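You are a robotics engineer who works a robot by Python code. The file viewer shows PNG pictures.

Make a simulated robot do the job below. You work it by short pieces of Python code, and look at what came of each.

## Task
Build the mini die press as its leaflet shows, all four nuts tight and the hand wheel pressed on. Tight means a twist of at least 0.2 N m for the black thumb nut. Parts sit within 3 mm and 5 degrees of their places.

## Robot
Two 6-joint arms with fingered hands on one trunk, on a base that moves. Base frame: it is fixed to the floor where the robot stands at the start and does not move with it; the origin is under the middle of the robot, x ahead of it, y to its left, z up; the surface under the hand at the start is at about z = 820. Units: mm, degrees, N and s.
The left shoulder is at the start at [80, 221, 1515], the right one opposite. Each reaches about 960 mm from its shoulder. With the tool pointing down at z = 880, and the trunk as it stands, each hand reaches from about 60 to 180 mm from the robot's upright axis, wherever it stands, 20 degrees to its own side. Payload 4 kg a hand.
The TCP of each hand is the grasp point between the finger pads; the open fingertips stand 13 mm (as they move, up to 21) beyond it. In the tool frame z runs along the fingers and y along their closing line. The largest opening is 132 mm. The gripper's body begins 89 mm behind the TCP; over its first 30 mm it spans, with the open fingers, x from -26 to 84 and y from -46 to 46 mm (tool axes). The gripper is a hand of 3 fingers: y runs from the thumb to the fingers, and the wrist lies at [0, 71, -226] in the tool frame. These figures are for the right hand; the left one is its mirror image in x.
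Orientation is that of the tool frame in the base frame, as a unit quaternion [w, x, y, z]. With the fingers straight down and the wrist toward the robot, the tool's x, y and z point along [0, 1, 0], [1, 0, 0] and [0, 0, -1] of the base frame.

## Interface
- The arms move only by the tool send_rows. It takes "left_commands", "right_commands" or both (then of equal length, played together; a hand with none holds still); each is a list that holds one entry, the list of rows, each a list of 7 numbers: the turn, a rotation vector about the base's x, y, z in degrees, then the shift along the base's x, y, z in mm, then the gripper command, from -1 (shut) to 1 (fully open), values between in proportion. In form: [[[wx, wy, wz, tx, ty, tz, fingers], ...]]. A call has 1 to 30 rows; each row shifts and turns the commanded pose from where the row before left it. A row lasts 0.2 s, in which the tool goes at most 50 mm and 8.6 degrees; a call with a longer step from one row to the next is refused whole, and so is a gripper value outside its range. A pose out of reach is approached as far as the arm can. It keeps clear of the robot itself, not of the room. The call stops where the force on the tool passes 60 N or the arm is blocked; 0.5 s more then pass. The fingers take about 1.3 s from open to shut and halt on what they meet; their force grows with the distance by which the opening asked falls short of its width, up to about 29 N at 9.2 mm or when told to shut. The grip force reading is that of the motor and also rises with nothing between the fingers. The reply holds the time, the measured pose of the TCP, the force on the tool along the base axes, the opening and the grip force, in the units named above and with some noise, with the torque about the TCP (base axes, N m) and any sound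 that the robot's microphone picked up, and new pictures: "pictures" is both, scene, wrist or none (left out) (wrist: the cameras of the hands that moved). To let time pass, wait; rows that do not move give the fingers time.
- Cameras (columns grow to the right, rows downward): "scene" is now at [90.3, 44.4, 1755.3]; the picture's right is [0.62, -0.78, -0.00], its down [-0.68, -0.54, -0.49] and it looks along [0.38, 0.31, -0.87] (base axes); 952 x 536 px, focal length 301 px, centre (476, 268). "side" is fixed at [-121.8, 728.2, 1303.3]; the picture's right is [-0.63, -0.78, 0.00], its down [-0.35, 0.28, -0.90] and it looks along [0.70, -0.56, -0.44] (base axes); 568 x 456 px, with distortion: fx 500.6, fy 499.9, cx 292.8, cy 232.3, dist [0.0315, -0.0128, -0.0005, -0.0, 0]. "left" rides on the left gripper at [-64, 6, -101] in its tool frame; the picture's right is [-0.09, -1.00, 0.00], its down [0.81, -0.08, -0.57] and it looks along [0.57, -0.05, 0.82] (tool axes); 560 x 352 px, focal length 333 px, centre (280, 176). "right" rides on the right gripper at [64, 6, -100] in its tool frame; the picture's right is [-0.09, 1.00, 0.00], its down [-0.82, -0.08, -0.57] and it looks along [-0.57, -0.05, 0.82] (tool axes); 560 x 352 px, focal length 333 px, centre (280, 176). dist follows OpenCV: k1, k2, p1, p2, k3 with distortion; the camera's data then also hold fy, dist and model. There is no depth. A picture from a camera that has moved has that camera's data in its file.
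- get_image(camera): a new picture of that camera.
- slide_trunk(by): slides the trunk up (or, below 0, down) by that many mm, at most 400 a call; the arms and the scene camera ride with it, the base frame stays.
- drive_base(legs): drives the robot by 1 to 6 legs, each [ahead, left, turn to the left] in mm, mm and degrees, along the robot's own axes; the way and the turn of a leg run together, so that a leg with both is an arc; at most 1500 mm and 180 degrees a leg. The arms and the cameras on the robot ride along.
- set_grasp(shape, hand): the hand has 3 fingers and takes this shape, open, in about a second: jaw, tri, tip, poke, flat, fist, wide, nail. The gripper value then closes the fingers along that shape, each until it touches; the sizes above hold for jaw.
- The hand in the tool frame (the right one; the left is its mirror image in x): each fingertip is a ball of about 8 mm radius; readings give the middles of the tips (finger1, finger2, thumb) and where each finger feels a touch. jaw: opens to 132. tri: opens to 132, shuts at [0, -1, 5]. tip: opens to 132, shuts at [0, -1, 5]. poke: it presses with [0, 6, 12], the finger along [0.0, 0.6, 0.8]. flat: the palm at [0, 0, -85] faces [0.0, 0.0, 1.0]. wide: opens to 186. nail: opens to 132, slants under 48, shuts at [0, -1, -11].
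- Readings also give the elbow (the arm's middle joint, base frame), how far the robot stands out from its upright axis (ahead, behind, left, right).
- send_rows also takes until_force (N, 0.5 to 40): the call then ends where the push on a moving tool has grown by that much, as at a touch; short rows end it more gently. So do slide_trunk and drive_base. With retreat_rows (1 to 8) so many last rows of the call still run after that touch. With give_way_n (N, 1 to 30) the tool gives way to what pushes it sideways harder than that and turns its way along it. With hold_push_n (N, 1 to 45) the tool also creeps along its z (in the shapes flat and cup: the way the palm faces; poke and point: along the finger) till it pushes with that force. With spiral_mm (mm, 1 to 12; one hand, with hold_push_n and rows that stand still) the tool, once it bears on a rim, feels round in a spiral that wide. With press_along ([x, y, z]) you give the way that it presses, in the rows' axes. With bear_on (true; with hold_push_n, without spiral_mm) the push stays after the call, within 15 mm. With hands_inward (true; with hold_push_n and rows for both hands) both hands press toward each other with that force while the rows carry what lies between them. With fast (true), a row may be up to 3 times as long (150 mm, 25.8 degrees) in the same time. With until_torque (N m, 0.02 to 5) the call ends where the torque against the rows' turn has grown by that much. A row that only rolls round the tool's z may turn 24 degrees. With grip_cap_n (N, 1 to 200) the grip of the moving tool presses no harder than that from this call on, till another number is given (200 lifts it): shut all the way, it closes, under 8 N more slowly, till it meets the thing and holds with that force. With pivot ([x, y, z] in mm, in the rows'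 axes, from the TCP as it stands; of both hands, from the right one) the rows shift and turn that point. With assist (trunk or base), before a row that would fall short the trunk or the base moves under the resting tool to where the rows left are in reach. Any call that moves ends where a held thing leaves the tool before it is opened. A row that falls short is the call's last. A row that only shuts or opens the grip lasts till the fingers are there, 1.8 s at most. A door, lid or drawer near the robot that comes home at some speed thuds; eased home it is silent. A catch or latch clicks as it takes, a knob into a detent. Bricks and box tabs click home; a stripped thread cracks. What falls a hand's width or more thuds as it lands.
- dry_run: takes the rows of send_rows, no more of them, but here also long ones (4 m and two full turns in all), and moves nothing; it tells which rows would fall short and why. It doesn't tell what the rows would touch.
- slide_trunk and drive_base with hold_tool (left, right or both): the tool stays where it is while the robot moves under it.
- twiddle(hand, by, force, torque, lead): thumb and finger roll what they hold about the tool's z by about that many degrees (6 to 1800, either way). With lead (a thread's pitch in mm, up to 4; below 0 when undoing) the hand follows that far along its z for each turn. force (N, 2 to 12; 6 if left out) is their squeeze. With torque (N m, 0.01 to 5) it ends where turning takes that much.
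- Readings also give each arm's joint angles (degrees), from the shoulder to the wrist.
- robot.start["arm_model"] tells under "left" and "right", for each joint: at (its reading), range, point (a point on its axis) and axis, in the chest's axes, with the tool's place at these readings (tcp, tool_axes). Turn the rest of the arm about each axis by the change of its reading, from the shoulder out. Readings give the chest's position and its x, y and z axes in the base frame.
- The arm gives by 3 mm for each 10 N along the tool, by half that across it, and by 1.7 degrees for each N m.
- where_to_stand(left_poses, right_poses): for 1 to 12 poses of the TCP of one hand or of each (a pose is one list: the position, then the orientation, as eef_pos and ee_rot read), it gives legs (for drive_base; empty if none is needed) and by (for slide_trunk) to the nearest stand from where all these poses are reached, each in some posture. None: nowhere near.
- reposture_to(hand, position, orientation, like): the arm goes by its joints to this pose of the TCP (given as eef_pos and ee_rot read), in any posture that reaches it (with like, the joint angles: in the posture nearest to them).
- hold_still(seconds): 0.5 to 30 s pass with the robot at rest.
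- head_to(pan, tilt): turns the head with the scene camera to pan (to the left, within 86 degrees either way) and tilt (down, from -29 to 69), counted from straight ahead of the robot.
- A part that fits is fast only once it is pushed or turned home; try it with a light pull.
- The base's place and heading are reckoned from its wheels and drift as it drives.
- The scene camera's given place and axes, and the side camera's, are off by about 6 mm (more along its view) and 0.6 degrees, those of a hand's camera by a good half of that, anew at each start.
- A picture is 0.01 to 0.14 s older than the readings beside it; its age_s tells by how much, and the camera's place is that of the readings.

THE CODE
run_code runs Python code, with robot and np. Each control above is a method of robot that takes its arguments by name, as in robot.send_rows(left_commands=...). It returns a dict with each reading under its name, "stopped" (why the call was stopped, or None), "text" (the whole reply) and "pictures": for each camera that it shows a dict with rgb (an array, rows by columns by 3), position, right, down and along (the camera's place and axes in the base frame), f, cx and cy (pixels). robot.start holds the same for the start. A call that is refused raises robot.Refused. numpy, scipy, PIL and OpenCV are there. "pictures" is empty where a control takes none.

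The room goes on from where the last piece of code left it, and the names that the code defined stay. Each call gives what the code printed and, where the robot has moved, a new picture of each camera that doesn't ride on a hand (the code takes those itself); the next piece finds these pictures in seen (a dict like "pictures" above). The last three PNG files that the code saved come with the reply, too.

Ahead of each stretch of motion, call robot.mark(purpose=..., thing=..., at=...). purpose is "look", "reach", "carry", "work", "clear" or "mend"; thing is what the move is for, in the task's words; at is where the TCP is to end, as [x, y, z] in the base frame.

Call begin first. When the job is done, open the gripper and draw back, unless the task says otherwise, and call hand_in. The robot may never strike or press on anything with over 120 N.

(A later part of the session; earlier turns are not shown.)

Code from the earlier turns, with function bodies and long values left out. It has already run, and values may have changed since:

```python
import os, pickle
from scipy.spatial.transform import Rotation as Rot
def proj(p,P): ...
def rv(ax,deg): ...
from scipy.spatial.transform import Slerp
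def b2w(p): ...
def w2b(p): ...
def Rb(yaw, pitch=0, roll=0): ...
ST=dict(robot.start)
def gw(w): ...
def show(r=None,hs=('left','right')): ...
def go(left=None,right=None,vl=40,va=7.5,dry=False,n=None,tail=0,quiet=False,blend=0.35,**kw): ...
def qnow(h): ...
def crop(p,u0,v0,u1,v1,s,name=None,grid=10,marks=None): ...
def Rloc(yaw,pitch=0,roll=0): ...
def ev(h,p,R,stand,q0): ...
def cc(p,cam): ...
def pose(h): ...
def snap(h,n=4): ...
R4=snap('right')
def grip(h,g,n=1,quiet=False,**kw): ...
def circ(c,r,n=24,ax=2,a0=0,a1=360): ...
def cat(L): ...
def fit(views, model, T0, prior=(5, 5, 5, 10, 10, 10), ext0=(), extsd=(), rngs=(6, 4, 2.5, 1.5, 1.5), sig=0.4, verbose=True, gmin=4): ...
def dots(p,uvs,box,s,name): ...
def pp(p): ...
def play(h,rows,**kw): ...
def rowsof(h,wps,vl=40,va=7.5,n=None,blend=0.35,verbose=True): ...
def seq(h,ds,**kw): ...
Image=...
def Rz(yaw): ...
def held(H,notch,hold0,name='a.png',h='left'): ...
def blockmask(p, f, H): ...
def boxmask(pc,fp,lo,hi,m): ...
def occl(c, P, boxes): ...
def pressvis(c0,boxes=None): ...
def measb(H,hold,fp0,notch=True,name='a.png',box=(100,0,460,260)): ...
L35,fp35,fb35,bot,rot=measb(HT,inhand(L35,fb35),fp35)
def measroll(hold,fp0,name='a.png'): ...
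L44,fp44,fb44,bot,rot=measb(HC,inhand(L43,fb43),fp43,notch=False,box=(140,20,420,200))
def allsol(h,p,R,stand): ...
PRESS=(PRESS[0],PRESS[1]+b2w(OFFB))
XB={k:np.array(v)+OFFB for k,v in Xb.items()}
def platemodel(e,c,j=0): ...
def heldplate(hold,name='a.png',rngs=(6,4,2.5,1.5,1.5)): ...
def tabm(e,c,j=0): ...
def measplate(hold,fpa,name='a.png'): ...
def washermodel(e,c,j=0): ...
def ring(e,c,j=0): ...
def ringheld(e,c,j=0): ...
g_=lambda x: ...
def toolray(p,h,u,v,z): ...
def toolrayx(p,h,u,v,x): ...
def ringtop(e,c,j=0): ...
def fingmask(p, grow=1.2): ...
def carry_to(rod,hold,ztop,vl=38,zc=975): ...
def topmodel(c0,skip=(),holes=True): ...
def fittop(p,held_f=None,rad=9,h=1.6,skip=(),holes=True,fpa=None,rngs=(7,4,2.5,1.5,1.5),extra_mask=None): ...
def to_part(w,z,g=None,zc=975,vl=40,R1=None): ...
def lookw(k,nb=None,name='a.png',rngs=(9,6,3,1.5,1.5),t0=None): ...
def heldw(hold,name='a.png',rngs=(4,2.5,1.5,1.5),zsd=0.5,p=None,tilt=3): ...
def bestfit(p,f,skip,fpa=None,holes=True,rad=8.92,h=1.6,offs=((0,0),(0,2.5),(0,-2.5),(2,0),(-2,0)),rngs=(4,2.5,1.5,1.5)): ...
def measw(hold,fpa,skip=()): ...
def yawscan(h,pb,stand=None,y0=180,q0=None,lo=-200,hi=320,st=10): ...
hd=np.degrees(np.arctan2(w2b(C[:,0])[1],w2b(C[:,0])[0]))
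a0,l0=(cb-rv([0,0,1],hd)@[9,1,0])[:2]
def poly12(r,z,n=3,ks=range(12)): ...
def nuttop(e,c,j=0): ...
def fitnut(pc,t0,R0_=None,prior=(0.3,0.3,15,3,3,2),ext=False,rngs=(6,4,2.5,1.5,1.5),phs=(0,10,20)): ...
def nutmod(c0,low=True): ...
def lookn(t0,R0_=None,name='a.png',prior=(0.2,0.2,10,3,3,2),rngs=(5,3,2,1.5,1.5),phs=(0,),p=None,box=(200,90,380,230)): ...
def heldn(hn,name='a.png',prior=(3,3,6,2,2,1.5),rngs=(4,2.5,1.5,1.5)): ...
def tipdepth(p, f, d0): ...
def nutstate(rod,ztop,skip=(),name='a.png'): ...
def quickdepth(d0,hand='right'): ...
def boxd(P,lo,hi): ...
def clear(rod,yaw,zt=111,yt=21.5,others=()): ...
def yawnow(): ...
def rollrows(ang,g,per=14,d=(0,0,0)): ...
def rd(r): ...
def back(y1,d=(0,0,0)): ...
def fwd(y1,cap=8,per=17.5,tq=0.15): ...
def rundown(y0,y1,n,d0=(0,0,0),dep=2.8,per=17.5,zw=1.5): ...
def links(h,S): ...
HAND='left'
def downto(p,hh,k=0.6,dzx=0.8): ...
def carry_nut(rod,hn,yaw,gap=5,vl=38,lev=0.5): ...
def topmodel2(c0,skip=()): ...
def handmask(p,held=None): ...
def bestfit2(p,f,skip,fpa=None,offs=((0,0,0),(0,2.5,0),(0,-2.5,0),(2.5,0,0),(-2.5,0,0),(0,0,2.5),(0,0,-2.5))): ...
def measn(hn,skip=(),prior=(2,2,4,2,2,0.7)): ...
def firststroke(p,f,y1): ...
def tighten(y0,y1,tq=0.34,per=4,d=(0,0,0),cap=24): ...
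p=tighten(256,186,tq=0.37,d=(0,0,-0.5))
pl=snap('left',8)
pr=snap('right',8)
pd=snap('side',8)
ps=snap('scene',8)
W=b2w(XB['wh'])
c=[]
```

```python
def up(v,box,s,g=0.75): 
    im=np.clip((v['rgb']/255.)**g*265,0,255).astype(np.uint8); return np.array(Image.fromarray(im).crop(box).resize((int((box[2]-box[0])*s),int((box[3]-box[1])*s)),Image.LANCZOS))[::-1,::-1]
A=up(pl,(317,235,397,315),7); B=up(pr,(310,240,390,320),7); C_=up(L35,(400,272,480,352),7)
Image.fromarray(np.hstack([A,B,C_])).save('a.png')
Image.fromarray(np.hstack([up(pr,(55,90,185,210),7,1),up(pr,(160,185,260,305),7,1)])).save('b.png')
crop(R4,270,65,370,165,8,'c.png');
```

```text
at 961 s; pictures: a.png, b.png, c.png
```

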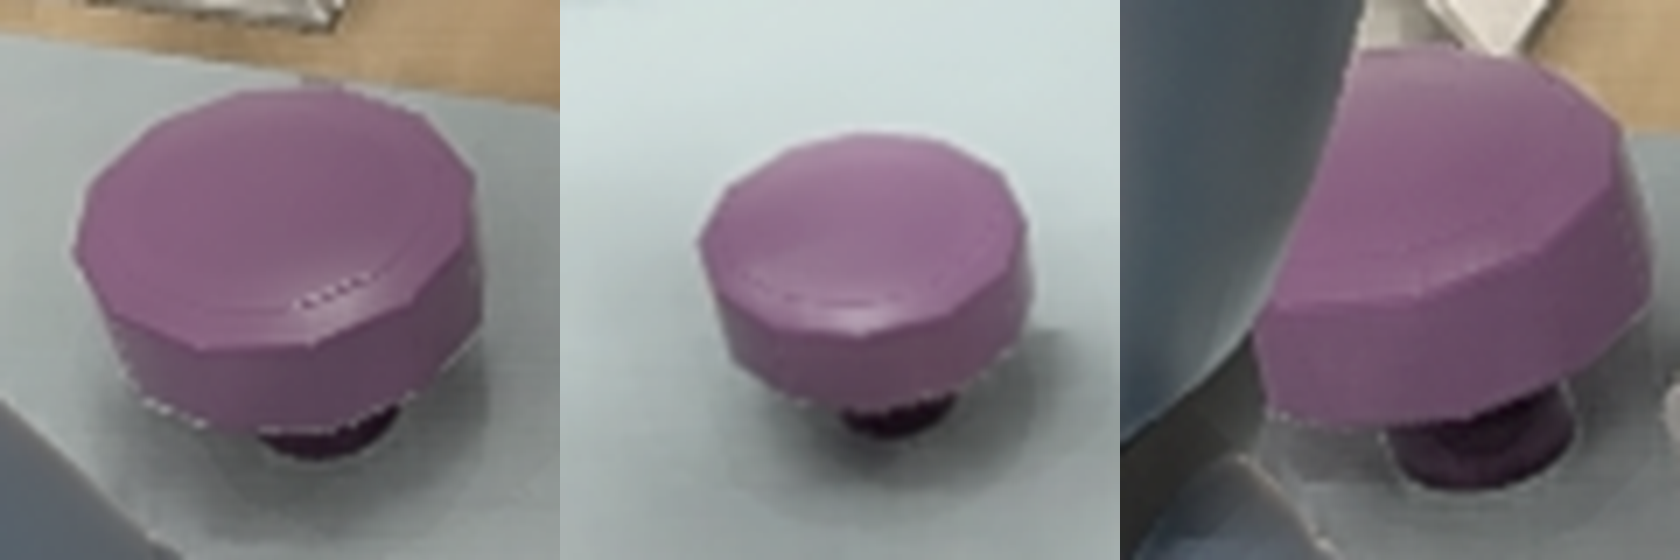

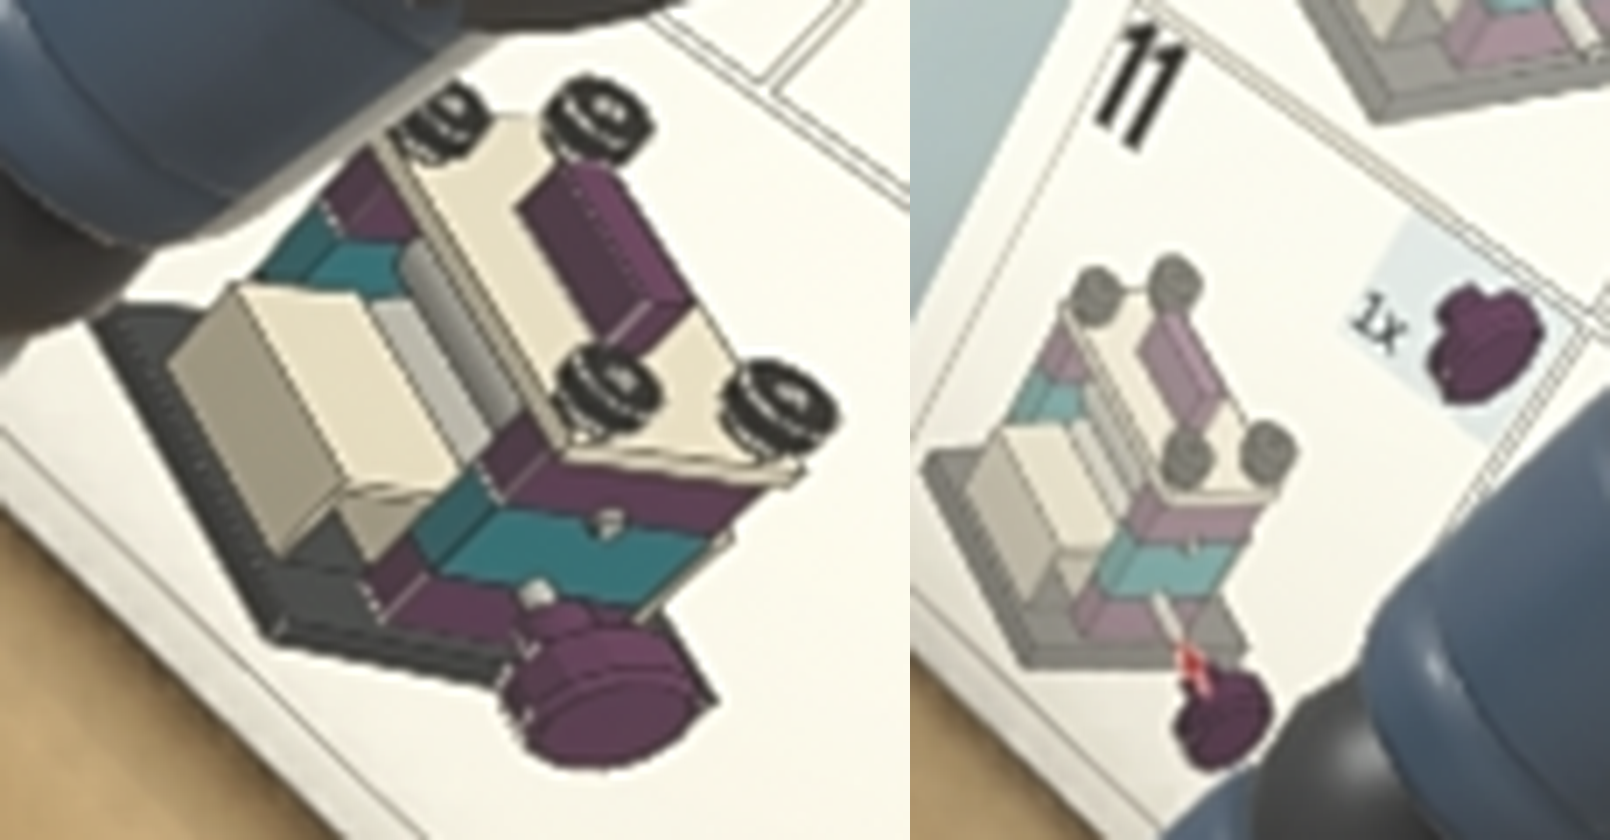

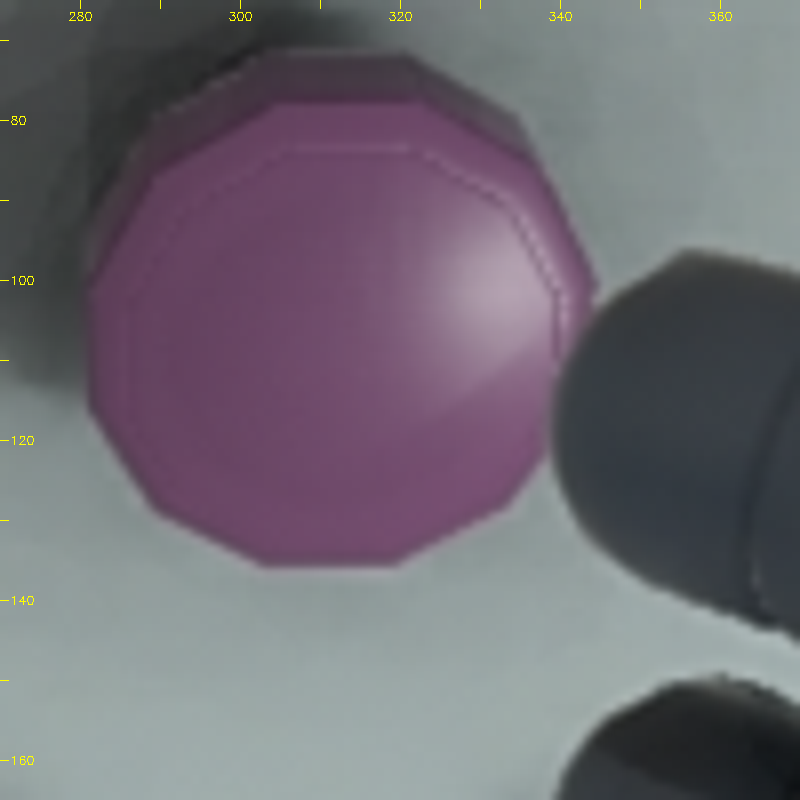

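```python
WH=[25.0,34.0,19.0,9.0]
def wheelmod(c0,hub=True,low=True):
    vis=[k for k in range(12) if np.cos(np.radians(30*k+15))*c0[0]+np.sin(np.radians(30*k+15))*c0[1]>27]
    an=np.degrees(np.arctan2(c0[1],c0[0]))
    def m(e,c,j=0):
        Rw,z1,z2,rh=e if len(e) else WH
        E=poly12(Rw,z1,5)
        if low: E+=poly12(Rw,z2,5,vis)
        if hub: E+=[circ([0,0,0],rh,14,2,an-55,an+63)]
        return cat(E)
    return m
res={}
for n,v,cam in(('pl',pl,'left'),('pr',pr,'right'),('L44',L44,'left'),('L35',L35,'left')):
    pc=cc(v,cam); best=None
    if n=='L35': pc['mask']=np.zeros((352,560),bool); pc['mask'][:,455:]=True
    for ph in(0,10,20):
      for off in((0,0),(0,3),(0,-3),(3,0),(-3,0)):
        T0=(Rz(0)@rv([0,0,1],ph),b2w([621.6+off[0],-87.6+off[1],827.7])); s=io.StringIO() if 'io' in globals() else None
        import io,contextlib,re; s=io.StringIO()
        with contextlib.redirect_stdout(s): g=fit([pc],wheelmod(T0[0].T@(pc['position']-T0[1])),T0,prior=(0.1,0.1,10,5,5,0.3),ext0=WH,extsd=(2,4,4,2),rngs=(4,2.5,1.5,1.5),gmin=2.5)
        m=re.search(r'fit n (\d+) med ([\d.]+) inl ([\d.]+)',s.getvalue()); sc=int(m[1])*float(m[3])-20*float(m[2])
        if best is None or sc>best[0]: best=(sc,g,s.getvalue())
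    g=best[1]; x=w2b(g['R'][:,0]); print(n,best[2].strip()[:32],w2b(g['t']),g['ext'],'phase',np.degrees(np.arctan2(x[1],x[0]))%30); res[n]=g
dots(pl,res['pl']['uv'],(317,235,397,315),10,'a.png'); A=np.array(Image.open('a.png')); dots(pr,res['pr']['uv'],(310,240,390,320),10,'a.png'); Image.fromarray(np.hstack([A,np.array(Image.open('a.png'))])).save('a.png'); os.remove('b.png'); os.remove('c.png')
```

```text
pl fit n 104 med 0.15 inl 0.88 x [  [623.19 -88.37 827.7 ] [25.5  33.63 20.    9.88] phase 0.5425815369638659
pr fit n 104 med 0.16 inl 0.93 x [- [628.17 -79.19 827.72] [26.29 25.3  10.22 14.54] phase 29.825732089968568
L44 fit n 80 med 0.17 inl 0.94 x [ 0 [623.23 -93.52 827.71] [25.28 34.14 19.38  9.54] phase 1.160862118544848
L35 fit n 70 med 0.17 inl 0.86 x [-0 [623.35 -94.78 827.72] [25.72 33.41 19.05 10.22] phase 28.53674593799672
at 961 s; pictures: a.png
```

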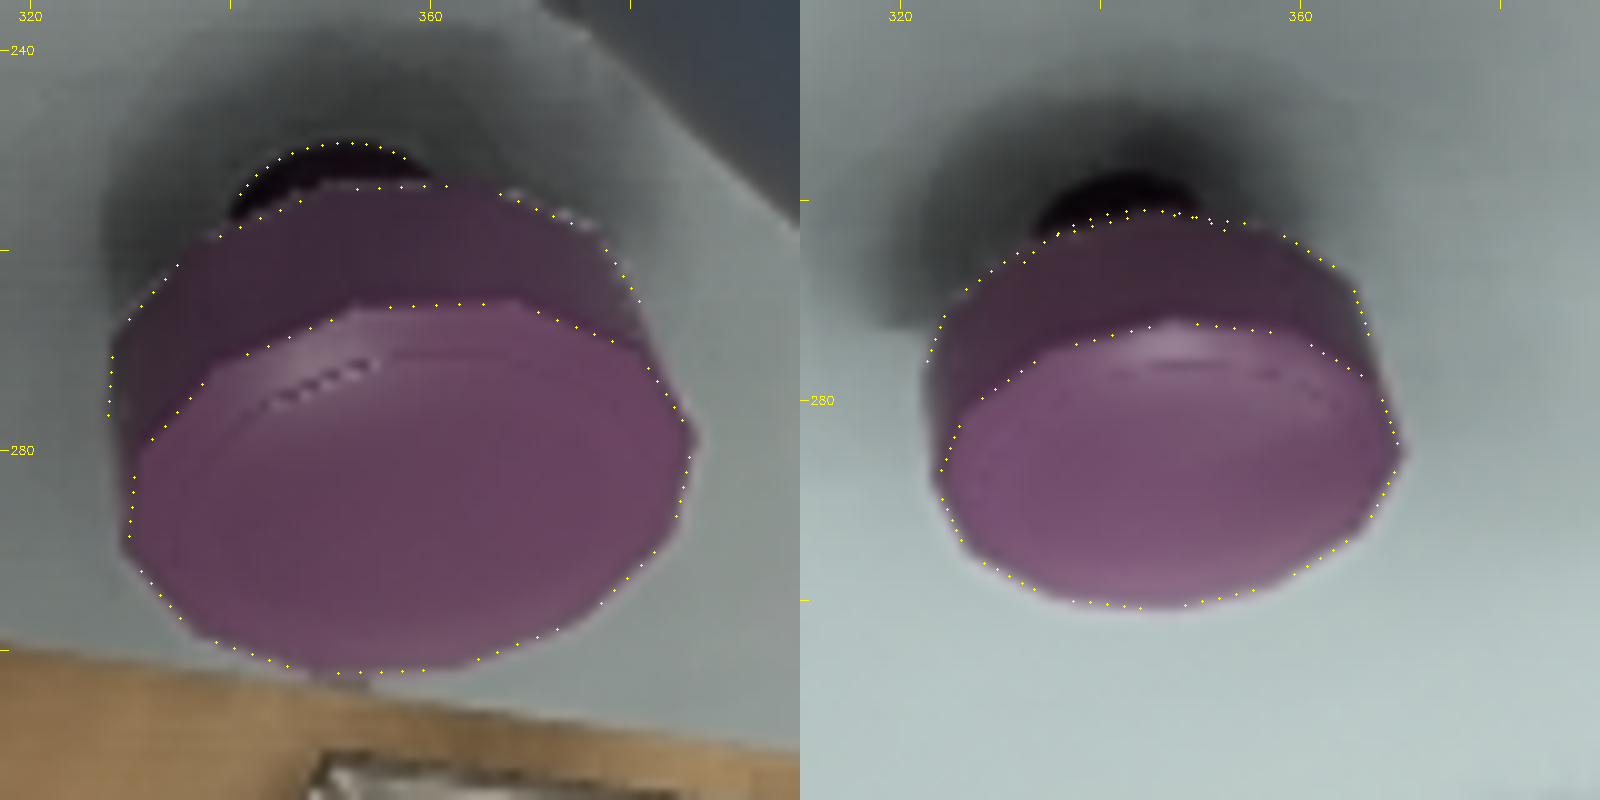

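```python
WH=[25.5,33.8,19.5,10.0]
C=np.array(ST['chest axes']).T; cb=w2b(np.array(ST['chest position'])); dz0=cb[2]-1513; print(cb,dz0,a0,l0,hd)
AX=np.array([482.4,0,867.7])
def finalR(t,phi): return rv([0,1,0],-phi)@Rloc(0,0,90-t)
def tcpfor(R,t,lhub):   # rim's mid-plane centre sits at tool (0,0.7,4.5)
    c=np.array([AX[0],lhub-26.65,AX[2]]); return c-R@np.array([0,0.7,4.5])
for st in((a0,l0,hd,dz0),(a0,l0,hd,dz0+30),(a0,l0-50,hd,dz0),(a0+40,l0-50,hd,dz0),(a0,l0-100,hd,dz0),(a0+40,l0,hd,dz0)):
    print('stand',np.round(st))
    for t in(15,20,25):
        row=[]
        for phi in(-15,0,15,30,45):
            R=finalR(t,phi); ms=[]
            for lh in(25,58):
                q,m=ev('right',tcpfor(R,t,lh),R,st,np.array([-5,15,55,58,-112,-25.])); ms.append(round(m))
            row.append((phi,ms,q.round().astype(int).tolist() if phi==15 else ''))
        print('  t',t,row)
```

```text
[  20.45  -21.29 1494.1 ] -18.90000000000032 8.059331227477566 -19.881787979964074 -0.4458944787166261
stand [  8. -20.  -0. -19.]
  t 15 [(-15, [-99, -99], ''), (0, [-99, -99], ''), (15, [10, 14], [-7, 23, 32, 55, -101, -46]), (30, [16, 19], ''), (45, [24, 27], '')]
  t 20 [(-15, [-99, -99], ''), (0, [6, 10], ''), (15, [9, 13], [-8, 19, 44, 53, -102, -37]), (30, [16, 20], ''), (45, [25, 29], '')]
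  t 25 [(-15, [-99, -99], ''), (0, [4, 7], ''), (15, [9, 12], [-9, 15, 52, 52, -103, -30]), (30, [17, 21], ''), (45, [27, 31], '')]
stand [  8. -20.  -0.  11.]
  t 15 [(-15, [-99, -99], ''), (0, [-99, -99], ''), (15, [-99, -99], [-7, 43, -11, 52, -86, -65]), (30, [22, 25], ''), (45, [29, 32], '')]
  t 20 [(-15, [-99, -99], ''), (0, [-99, -99], ''), (15, [16, 20], [-8, 26, 25, 52, -95, -46]), (30, [21, 25], ''), (45, [30, 33], '')]
  t 25 [(-15, [-99, -99], ''), (0, [-99, -99], ''), (15, [14, 18], [-9, 20, 40, 51, -97, -36]), (30, [22, 25], ''), (45, [32, 35], '')]
stand [  8. -70.  -0. -19.]
  t 15 [(-15, [-99, -99], ''), (0, [-99, -99], ''), (15, [15, 19], [-13, 27, 27, 58, -96, -45]), (30, [21, 25], ''), (45, [29, 33], '')]
  t 20 [(-15, [-99, -99], ''), (0, [12, -99], ''), (15, [14, 18], [-14, 21, 41, 57, -97, -35]), (30, [21, 25], ''), (45, [31, 34], '')]
  t 25 [(-15, [-99, -99], ''), (0, [9, 13], ''), (15, [14, 18], [-15, 17, 49, 55, -97, -27]), (30, [22, 26], ''), (45, [33, 36], '')]
stand [ 48. -70.  -0. -19.]
  t 15 [(-15, [-99, -99], ''), (0, [8, 11], ''), (15, [13, 16], [-14, 15, 45, 60, -99, -38]), (30, [20, 24], ''), (45, [29, 32], '')]
  t 20 [(-15, [-99, -99], ''), (0, [7, 10], ''), (15, [13, 17], [-15, 12, 54, 58, -98, -31]), (30, [21, 25], ''), (45, [31, 35], '')]
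  t 25 [(-15, [3, 7], ''), (0, [6, 10], ''), (15, [13, 17], [-17, 10, 60, 56, -98, -24]), (30, [22, 26], ''), (45, [33, 37], '')]
stand [   8. -120.   -0.  -19.]
  t 15 [(-15, [-99, -99], ''), (0, [-99, -99], ''), (15, [21, -99], [-19, 36, 10, 62, -88, -50]), (30, [26, 30], ''), (45, [35, 38], '')]
  t 20 [(-15, [-99, -99], ''), (0, [-99, -99], ''), (15, [20, 24], [-20, 25, 34, 60, -91, -35]), (30, [27, 31], ''), (45, [36, 40], '')]
  t 25 [(-15, [-99, -99], ''), (0, [15, -99], ''), (15, [20, 23], [-21, 21, 44, 57, -92, -26]), (30, [28, 31], ''), (45, [38, 42], '')]
stand [ 48. -20.  -0. -19.]
  t 15 [(-15, [-99, -99], ''), (0, [2, 6], ''), (15, [7, 11], [-8, 13, 48, 56, -104, -41]), (30, [14, 18], ''), (45, [23, 27], '')]
  t 20 [(-15, [0, -99], ''), (0, [1, 5], ''), (15, [7, 11], [-8, 10, 56, 55, -104, -34]), (30, [15, 19], ''), (45, [25, 29], '')]
  t 25 [(-15, [-3, 1], ''), (0, [1, 5], ''), (15, [8, 11], [-10, 8, 63, 53, -104, -27]), (30, [16, 20], ''), (45, [27, 31], '')]
at 961 s; pictures: none, as the robot has not moved
```

```python
st=(a0,l0,hd,dz0); TT=20
wc=np.array([622.5,-88,827.7+26.65])
def pickR(g): return rv([0,0,1],g)@Rloc(0,0,-TT)
for g in(45,75,105,135,165,195):
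    R=pickR(g); P=wc-R@np.array([0,0.7,4.5]); sols=allsol('right',P,R,st)
    q,m=ev('right',P,R,st,qnow('right')); q2,m2=ev('right',P+[0,0,60],R,st,q)
    print(g,round(m),q.round(),round(m2),[np.round(s_).astype(int).tolist() if not isinstance(s_,tuple) else s_ for s_ in sols][:3])
Rf=finalR(TT,27); qf,m=ev('right',tcpfor(Rf,TT,25),Rf,st,np.array([-5,15,55,58,-112,-25.])); print(qf.round(),m)
for g in(75,105,135):
    R=pickR(g); P=wc-R@np.array([0,0.7,4.5])+[0,0,25]; q,m=ev('right',P,R,st,qnow('right'))
    Pf=tcpfor(Rf,TT,20)+[0,-5,8]; sl=Slerp([0,1],Rot.from_matrix([R,Rf])); ms=[]; qq=q
    for s in np.linspace(0,1,13):
        qq,m=ev('right',P+(Pf-P)*s+[0,0,15*np.sin(np.pi*s)],sl(s).as_matrix(),st,qq); ms.append(round(m))
    print(g,'angle',np.degrees(Rot.from_matrix(Rf@R.T).magnitude()).round(),ms,qq.round())
```

```text
45 -99 [-27.  49.  10. -27. -95.  -5.] -23 []
75 20 [-27.  27.  51. -41. -95. -38.] 11 [[-27, 27, 51, 139, 95, 142], [-27, 27, 51, -41, -95, -38]]
105 38 [-25.  17.  66. -44. -77. -65.] 31 [[-25, 17, 66, -44, -77, -65], [-25, 17, 66, 136, 77, 115]]
135 60 [-19.  12.  74. -34. -55. -96.] 51 [[-19, 12, 74, -34, -55, -96], [-19, 12, 74, 146, 55, 84]]
165 29 [ -13.   12.   73.   -5.  -42. -143.] 28 [[-13, 12, 73, -5, -42, -143], [-13, 12, 73, 175, 42, 37]]
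195 -22 [  -7.   18.   65.   29.  -47. -194.] -16 [[-7, 18, 64, -151, 47, -14], [-7, 18, 65, 29, -47, 166]]
[  -4.   12.   55.   49. -100.  -45.] 14.762890509085636
75 angle 100.0 [16, 14, 11, 9, 7, 6, 6, 6, 7, 8, 9, 11, 13] [  -2.   12.   57.   49. -102.  -45.]
105 angle 113.0 [35, 30, 25, 20, 17, 14, 11, 10, 9, 10, 10, 11, 13] [  -2.   12.   57.   49. -102.  -45.]
135 angle 131.0 [56, 47, 39, 33, 27, 22, 18, 15, 13, 12, 11, 12, 13] [  -2.   12.   57.   49. -102.  -45.]
at 961 s; pictures: none, as the robot has not moved
```

```python
DONE=['FR','BL','FL','BR']; HAND='left'
P,R=pose(HAND); e=np.array([-3.0,1.4,0.2]); e=np.array([-1.2,0.6,0.8]); nb=P+R@e
Pt=nb+PRESS[0]@np.array([-56,0,0])+[0,0,1.2]; R1=Rb(198)
robot.mark(purpose='reach',thing='first thumb nut, to check it',at=[float(x) for x in Pt])
grip(HAND,gw(30),quiet=True); P,R=pose(HAND)
wl=[(P+[0,0,27],Rb(192)),(Pt+[0,0,26],R1),(Pt+[0,0,17],R1)]
rows,S,m=rowsof(HAND,wl,vl=22); print([w2b(s[0]).round().tolist() for s in S])
go(left=wl,vl=22,tail=1)
p,f,hh=lookn(Pt-[0,0,1.2],phs=(0,10,20),rngs=(5,3,2,1.5,1.5),box=(180,60,360,200),prior=(0.1,0.1,10,3,3,1)); print(tipdepth(p,f,0))
```

```text
left 7 min margin 23 q [ -27.   -7.  117.  -28.  -81. -137.]
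[[512.0, 69.0, 954.0], [512.0, 69.0, 962.0], [511.0, 70.0, 977.0], [498.0, 70.0, 981.0], [481.0, 70.0, 980.0], [464.0, 71.0, 980.0], [455.0, 71.0, 976.0], [455.0, 71.0, 971.0]]
left b [454.13  71.81 970.99] yaw -162.2 z [0.003, -0.0, -1.0] F [ 0.22 -0.69  0.4 ] T [-0.01 -0.01 -0.01] w 29.4 g 0.1 q [-27, -8, 117, -28, -80, -137]
  | left joints allow a turn about the tool's z of: [30.0, -50.0]
fit n 64 med 0.23 inl 0.88 x [-0.03 -0.02 -7.5  -2.16  1.56  2.91] sd [0.11 0.1  1.41 0.09 0.17 0.35]
nut [453.09  72.77 955.71] in hand [-1.25  0.74 15.28] normal [-0.  0.  1.] phase 22.5
(np.float64(116.20133905580981), np.float64(-0.9000000000000075))
at 964 s; pictures: scene, side, a.png
```

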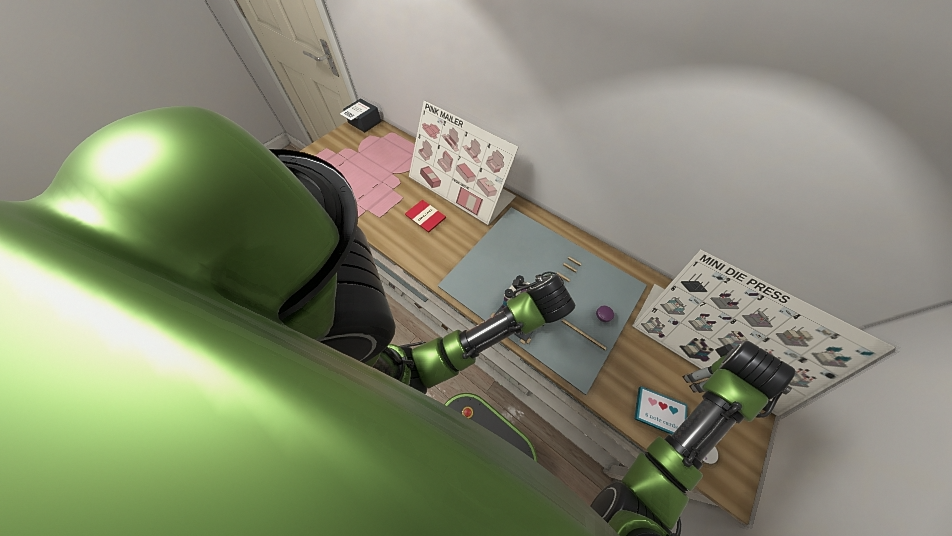

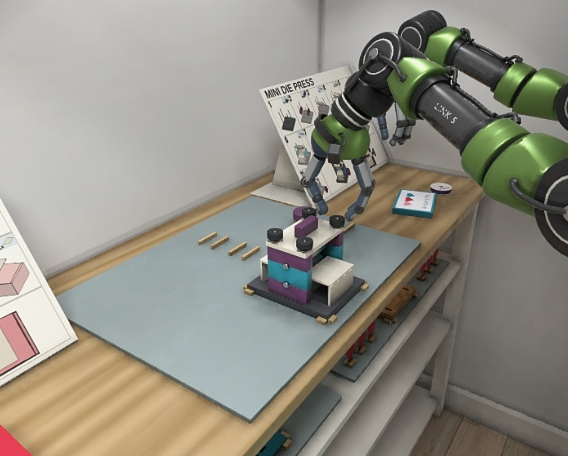

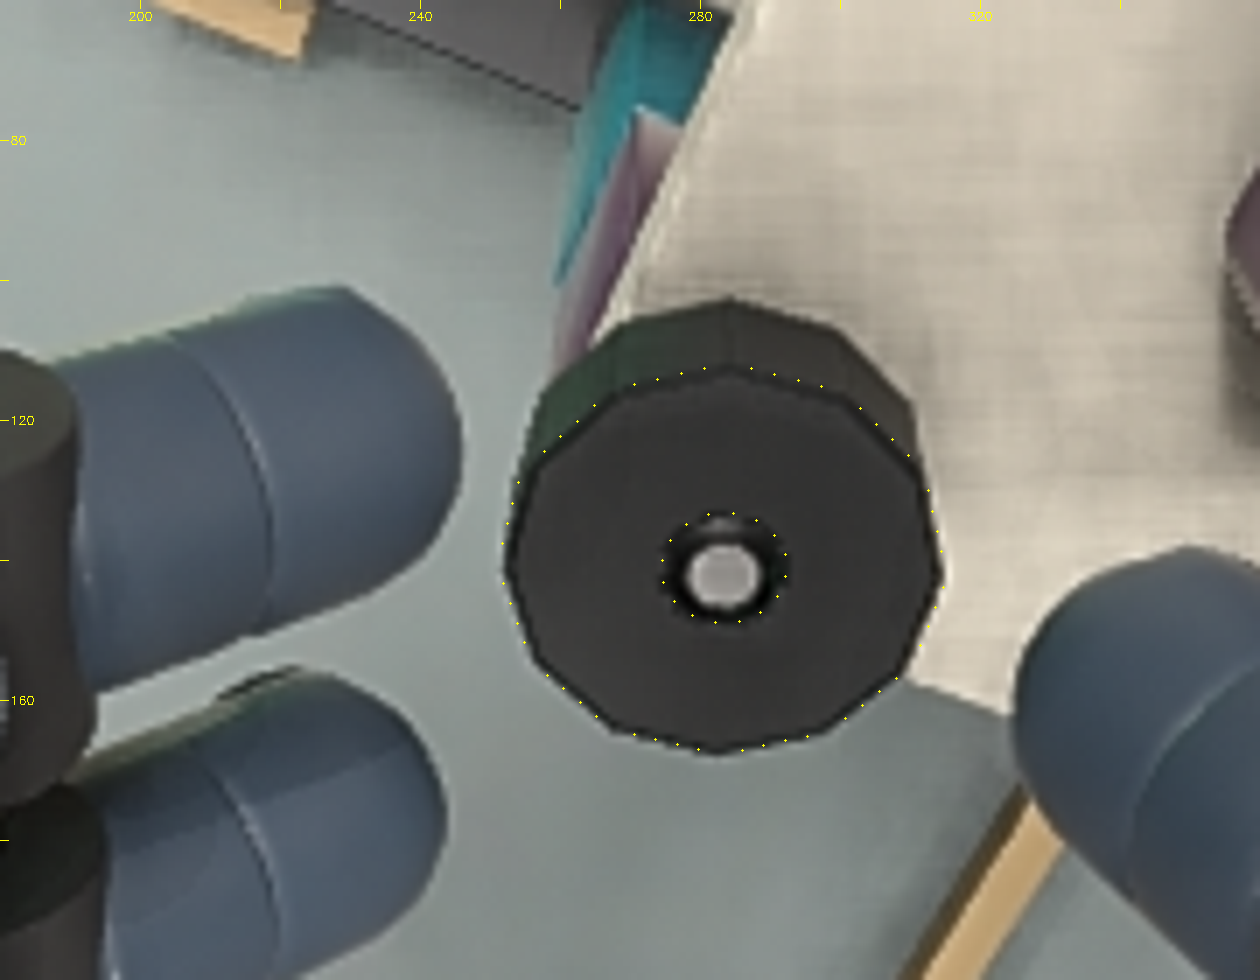

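```python
seq(HAND,[[-0.3,0,-5],[0,0,-5],[0,0,-3.5],[0,0,-2],[0,0,-0.8]],until_force=4)
p,f0,hh=quickdepth(0)
if np.linalg.norm(hh[1][:2])<2.5 and -0.8<hh[1][2]<2.8:
    robot.mark(purpose='work',thing='first thumb nut, checking it is tight',at=[float(x) for x in pose(HAND)[0]])
    r=play(HAND,[[0,0,0,0,0,0,-1]]*2,grip_cap_n=24); rd(r); T0=r['left_torque'][2]
    r=play(HAND,rollrows(yawnow()-175,-1,2.5),until_torque=max(0.3-T0,0.15)); rd(r); print(r['left_torque'])
    p,f1,hh=quickdepth(0)
crop(p,180,80,380,220,7,'a.png');
```

```text
left b [455.44  70.6  954.23] yaw -162.2 z [0.005, 0.001, -1.0] F [-0.4 -0.3 -0.1] T [-0.01  0.03  0.  ] w 29.4 g 0.1 q [-27, -8, 115, -28, -78, -136]
  | left joints allow a turn about the tool's z of: [30.0, -60.0]
   nut in hand [-0.17  0.66  1.2 ] phase 20.9 tip depth [93.17 -0.25]
t 967.0 yaw 197.7 b [455.5   71.77 953.69] F [1.54 0.28 0.6 ] Tz -0.02 w 18.0 g 17.2  
t 970.3 yaw 175.7 b [455.57  71.69 954.55] F [ 3.25 -2.41 -3.4 ] Tz 0.24 w 17.6 g 23.4  
[-0.02, -0.02, 0.24]
   nut in hand [-0.82  1.35  1.06] phase 7.9 tip depth [84.81 -0.6 ]
at 970 s; pictures: scene, side, a.png
```

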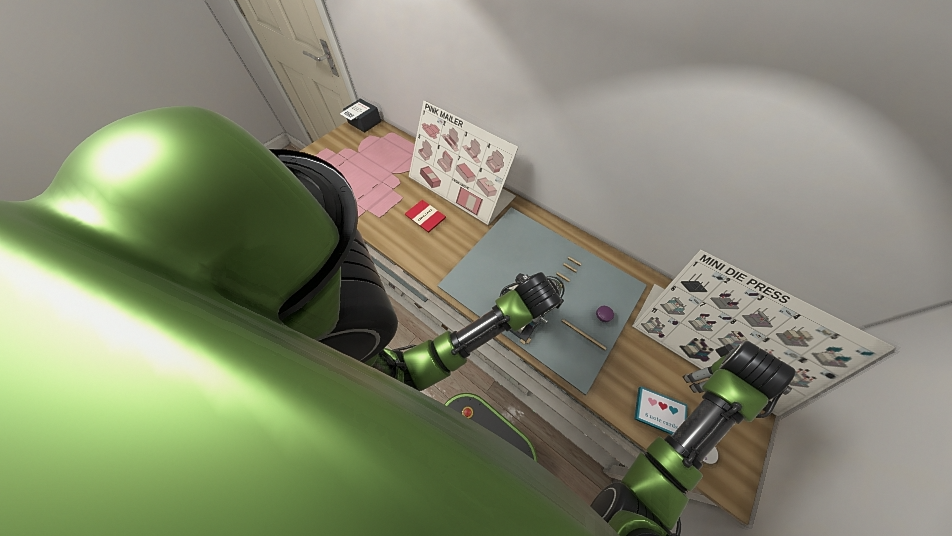

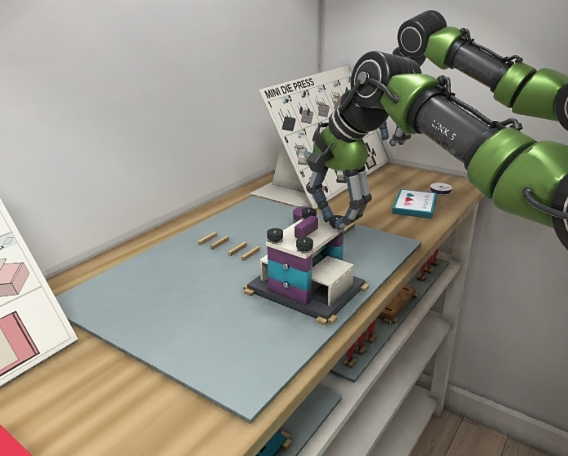

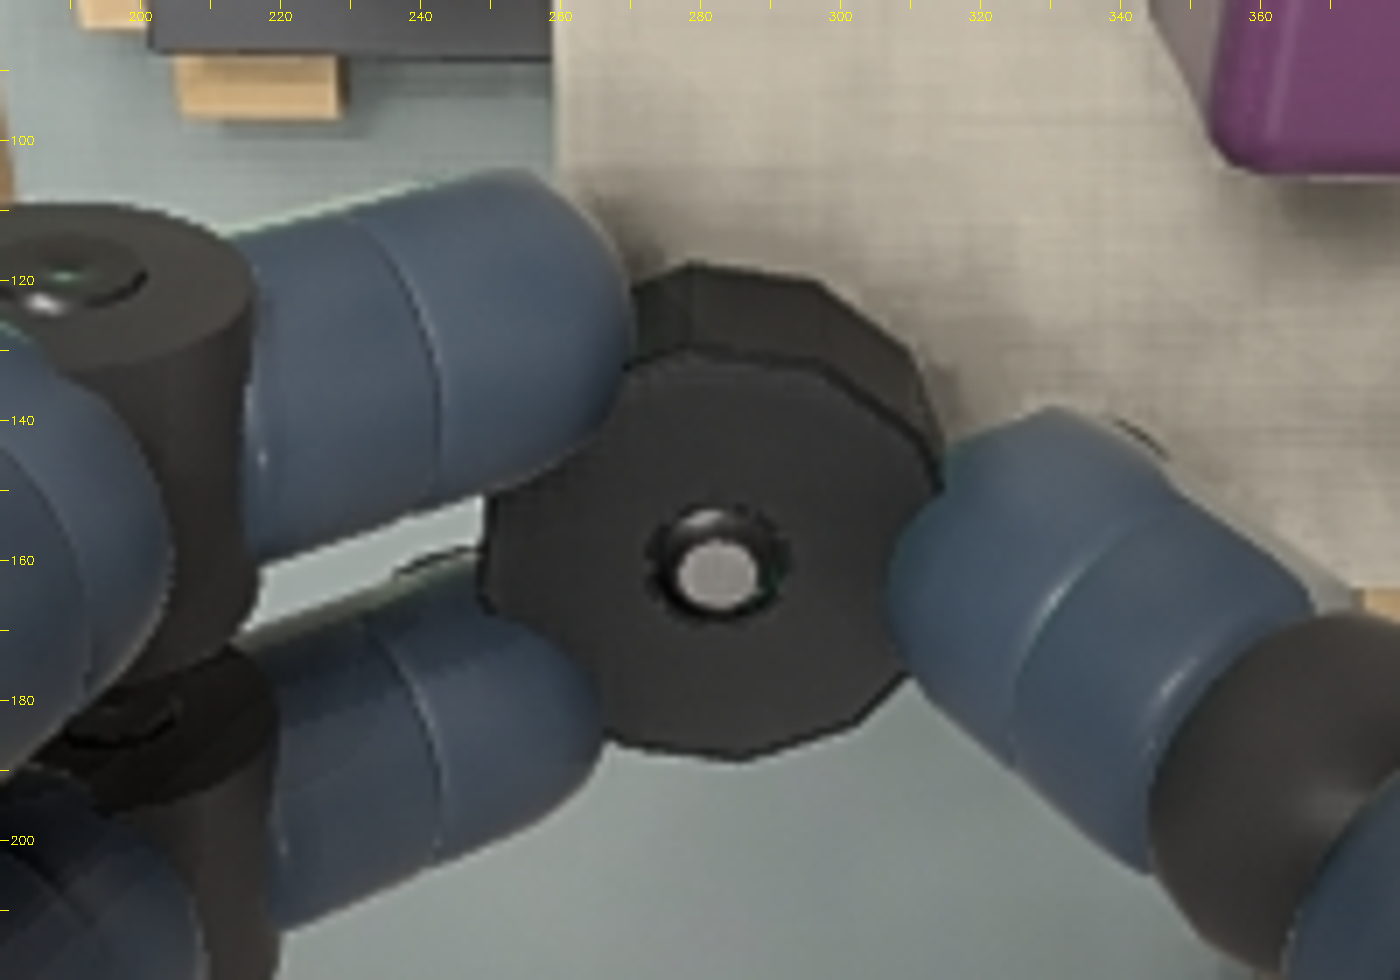

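```python
def phase_(): 
    import io,contextlib
    with contextlib.redirect_stdout(io.StringIO()): p,f,hh=quickdepth(0)
    x=w2b(f['R'][:,0]); return np.degrees(np.arctan2(x[1],x[0]))%30,hh[1]
def snug(y0,y1,target=0.38,stepd=8,cap=26,d=(0,0,0),doback=True):
    if doback: back(y0,d)
    print('open phase %.1f'%phase_()[0],phase_()[1])
    r=play(HAND,[[0,0,0,0,0,0,-1]]*2,grip_cap_n=cap); T=r[HAND+'_torque'][2]; print('gripped T',T,'phase %.1f'%phase_()[0],r[HAND+'_grasp_force'])
    while yawnow()-y1>2:
        a=min(stepd,yawnow()-y1)
        r=play(HAND,rollrows(a,-1,2.7),until_torque=max(target+0.05-T,0.08)); T=r[HAND+'_torque'][2]
        print('yaw %.1f T %.2f phase %.1f'%(yawnow(),T,phase_()[0]),'F',w2b(r[HAND+'_force']),'stop' if r['stopped'] else '',[l for l in r['text'].split('\n') if 'sound' in l or 'crack' in l] or '')
        if r['stopped'] or T>=target: break
    return T
snug(201,175,stepd=9)
```

```text
open phase 8.7 [-0.44  0.96  2.51]
gripped T -0.1 phase 7.0 25.9
yaw 191.8 T 0.06 phase 8.3 F [ 1.62 -2.66 -0.7 ]  
yaw 182.9 T 0.22 phase 7.3 F [ 3.04 -3.49  0.2 ]  
yaw 175.3 T 0.23 phase 7.6 F [ 0.99 -4.46 -0.1 ]
at 978 s; pictures: scene, side
```

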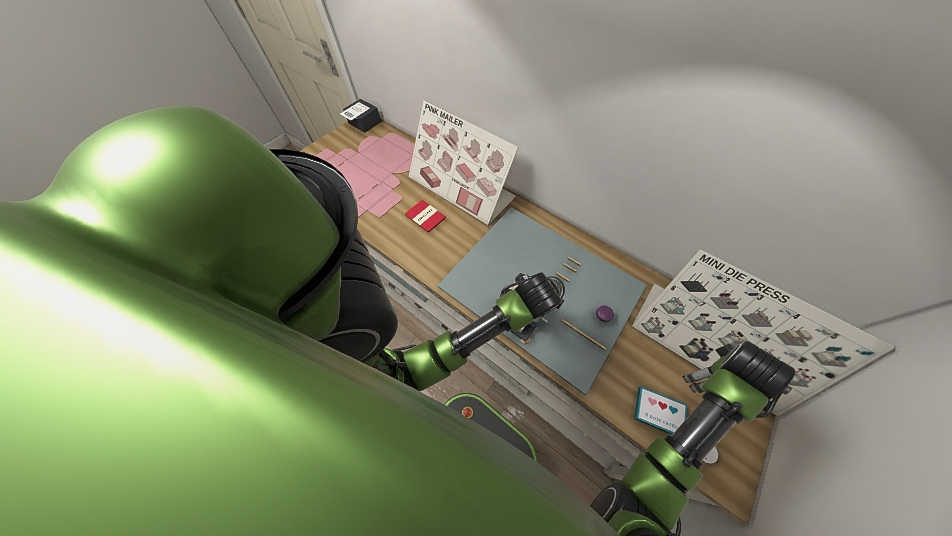

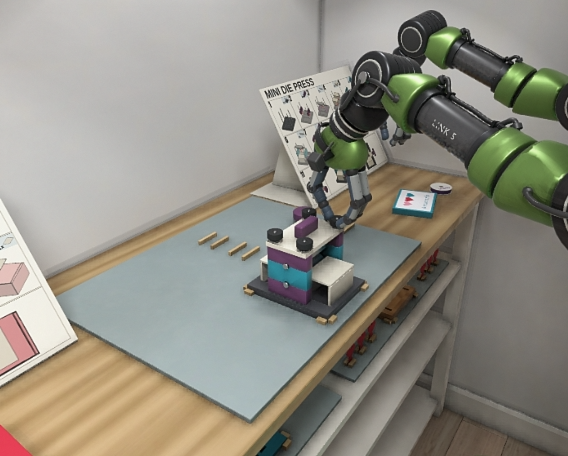

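```python
import inspect
from PIL import Image
show(); 
pl=snap('left'); ps=snap('scene'); pd=snap('side')
print(pl.keys())
Image.fromarray(np.clip(pl['rgb'],0,255).astype(np.uint8)).resize((1120,704),Image.LANCZOS).save('l.png')
Image.fromarray(np.clip(ps['rgb'],0,255).astype(np.uint8)).resize((1904,1072),Image.LANCZOS).save('s.png')
Image.fromarray(np.clip(pd['rgb'],0,255).astype(np.uint8)).resize((1136,912),Image.LANCZOS).save('d.png')
print(ST['text'])
```

```text
left b [456.02  70.92 954.75] yaw 175.3 z [0.003, 0.004, -1.0] F [ 0.99 -4.46 -0.1 ] T [-0.04  0.02  0.23] w 19.3 g 25.7 q [-23, -10, 117, -13, -69, -161]
right b [ 541.94 -329.53  980.64] yaw 150.0 z [-0.003, 0.007, -1.0] F [-0.06 -0.19  0.1 ] T [-0.   -0.01  0.01] w 28.6 g 0.2 q [7, 3, 108, -14, -74, -158]
dict_keys(['position', 'right', 'down', 'along', 'f', 'cx', 'cy', 'age_s', 'rgb', 'ep', 'P', 'R', 'tips', 'w'])
clock: 977.8
left_eef_pos: [417.4, 194.8, 954.9]
left_ee_rot: [-0.003, 0.774, -0.633, -0.001]
left_force: [2.2, -4.0, -0.1]
left_torque: [-0.04, 0.01, 0.23]
left_gripper_width: 19.3
left_grasp_force: 25.7
left_shape: jaw
left_fingertips: [[-12.2, 15.2, 3.6], [12.8, 12.1, 3.9], [1.3, -18.4, 3.2]]
left_touch: [[-8.2, 11.0, 4.1], [7.9, 8.3, 4.4], [0.2, -10.9, 3.8]]
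left_joint angles: [-23.0, -10.2, 0.0, 117.0, -13.0, -68.6, -160.8]
left_elbow: [8.3, 221.4, 1117.6]
right_eef_pos: [613.6, -165.0, 981.3]
right_ee_rot: [0.001, -0.619, 0.786, 0.003]
right_force: [0.0, -0.2, 0.1]
right_torque: [0.0, -0.01, 0.01]
right_gripper_width: 28.6
right_grasp_force: 0.2
right_shape: tip
right_fingertips: [[11.9, 22.8, 5.2], [-12.7, 23.4, 5.3], [-0.5, -24.6, 3.7]]
right_joint angles: [7.3, 2.8, 0.0, 108.4, -14.4, -73.9, -158.4]
right_elbow: [212.6, -200.4, 1121.5]
left joints allow a turn about the tool's z of: [0.0, -80.0]
trunk travel left (down, up): [-746.0, 94.0]
robot x, y, heading: [19.8, -18.0, 15.8]
stands out: [591.0, 290.0, 313.0, 385.0]
chest position: [24.0, -16.3, 1493.2]
chest axes: [[0.962, 0.2731, -0.002], [-0.2731, 0.962, 0.001], [0.0022, -0.0005, 1.0]]
head pan, tilt: [38.7, 60.6]
at 978 s; pictures: l.png, s.png, d.png
```

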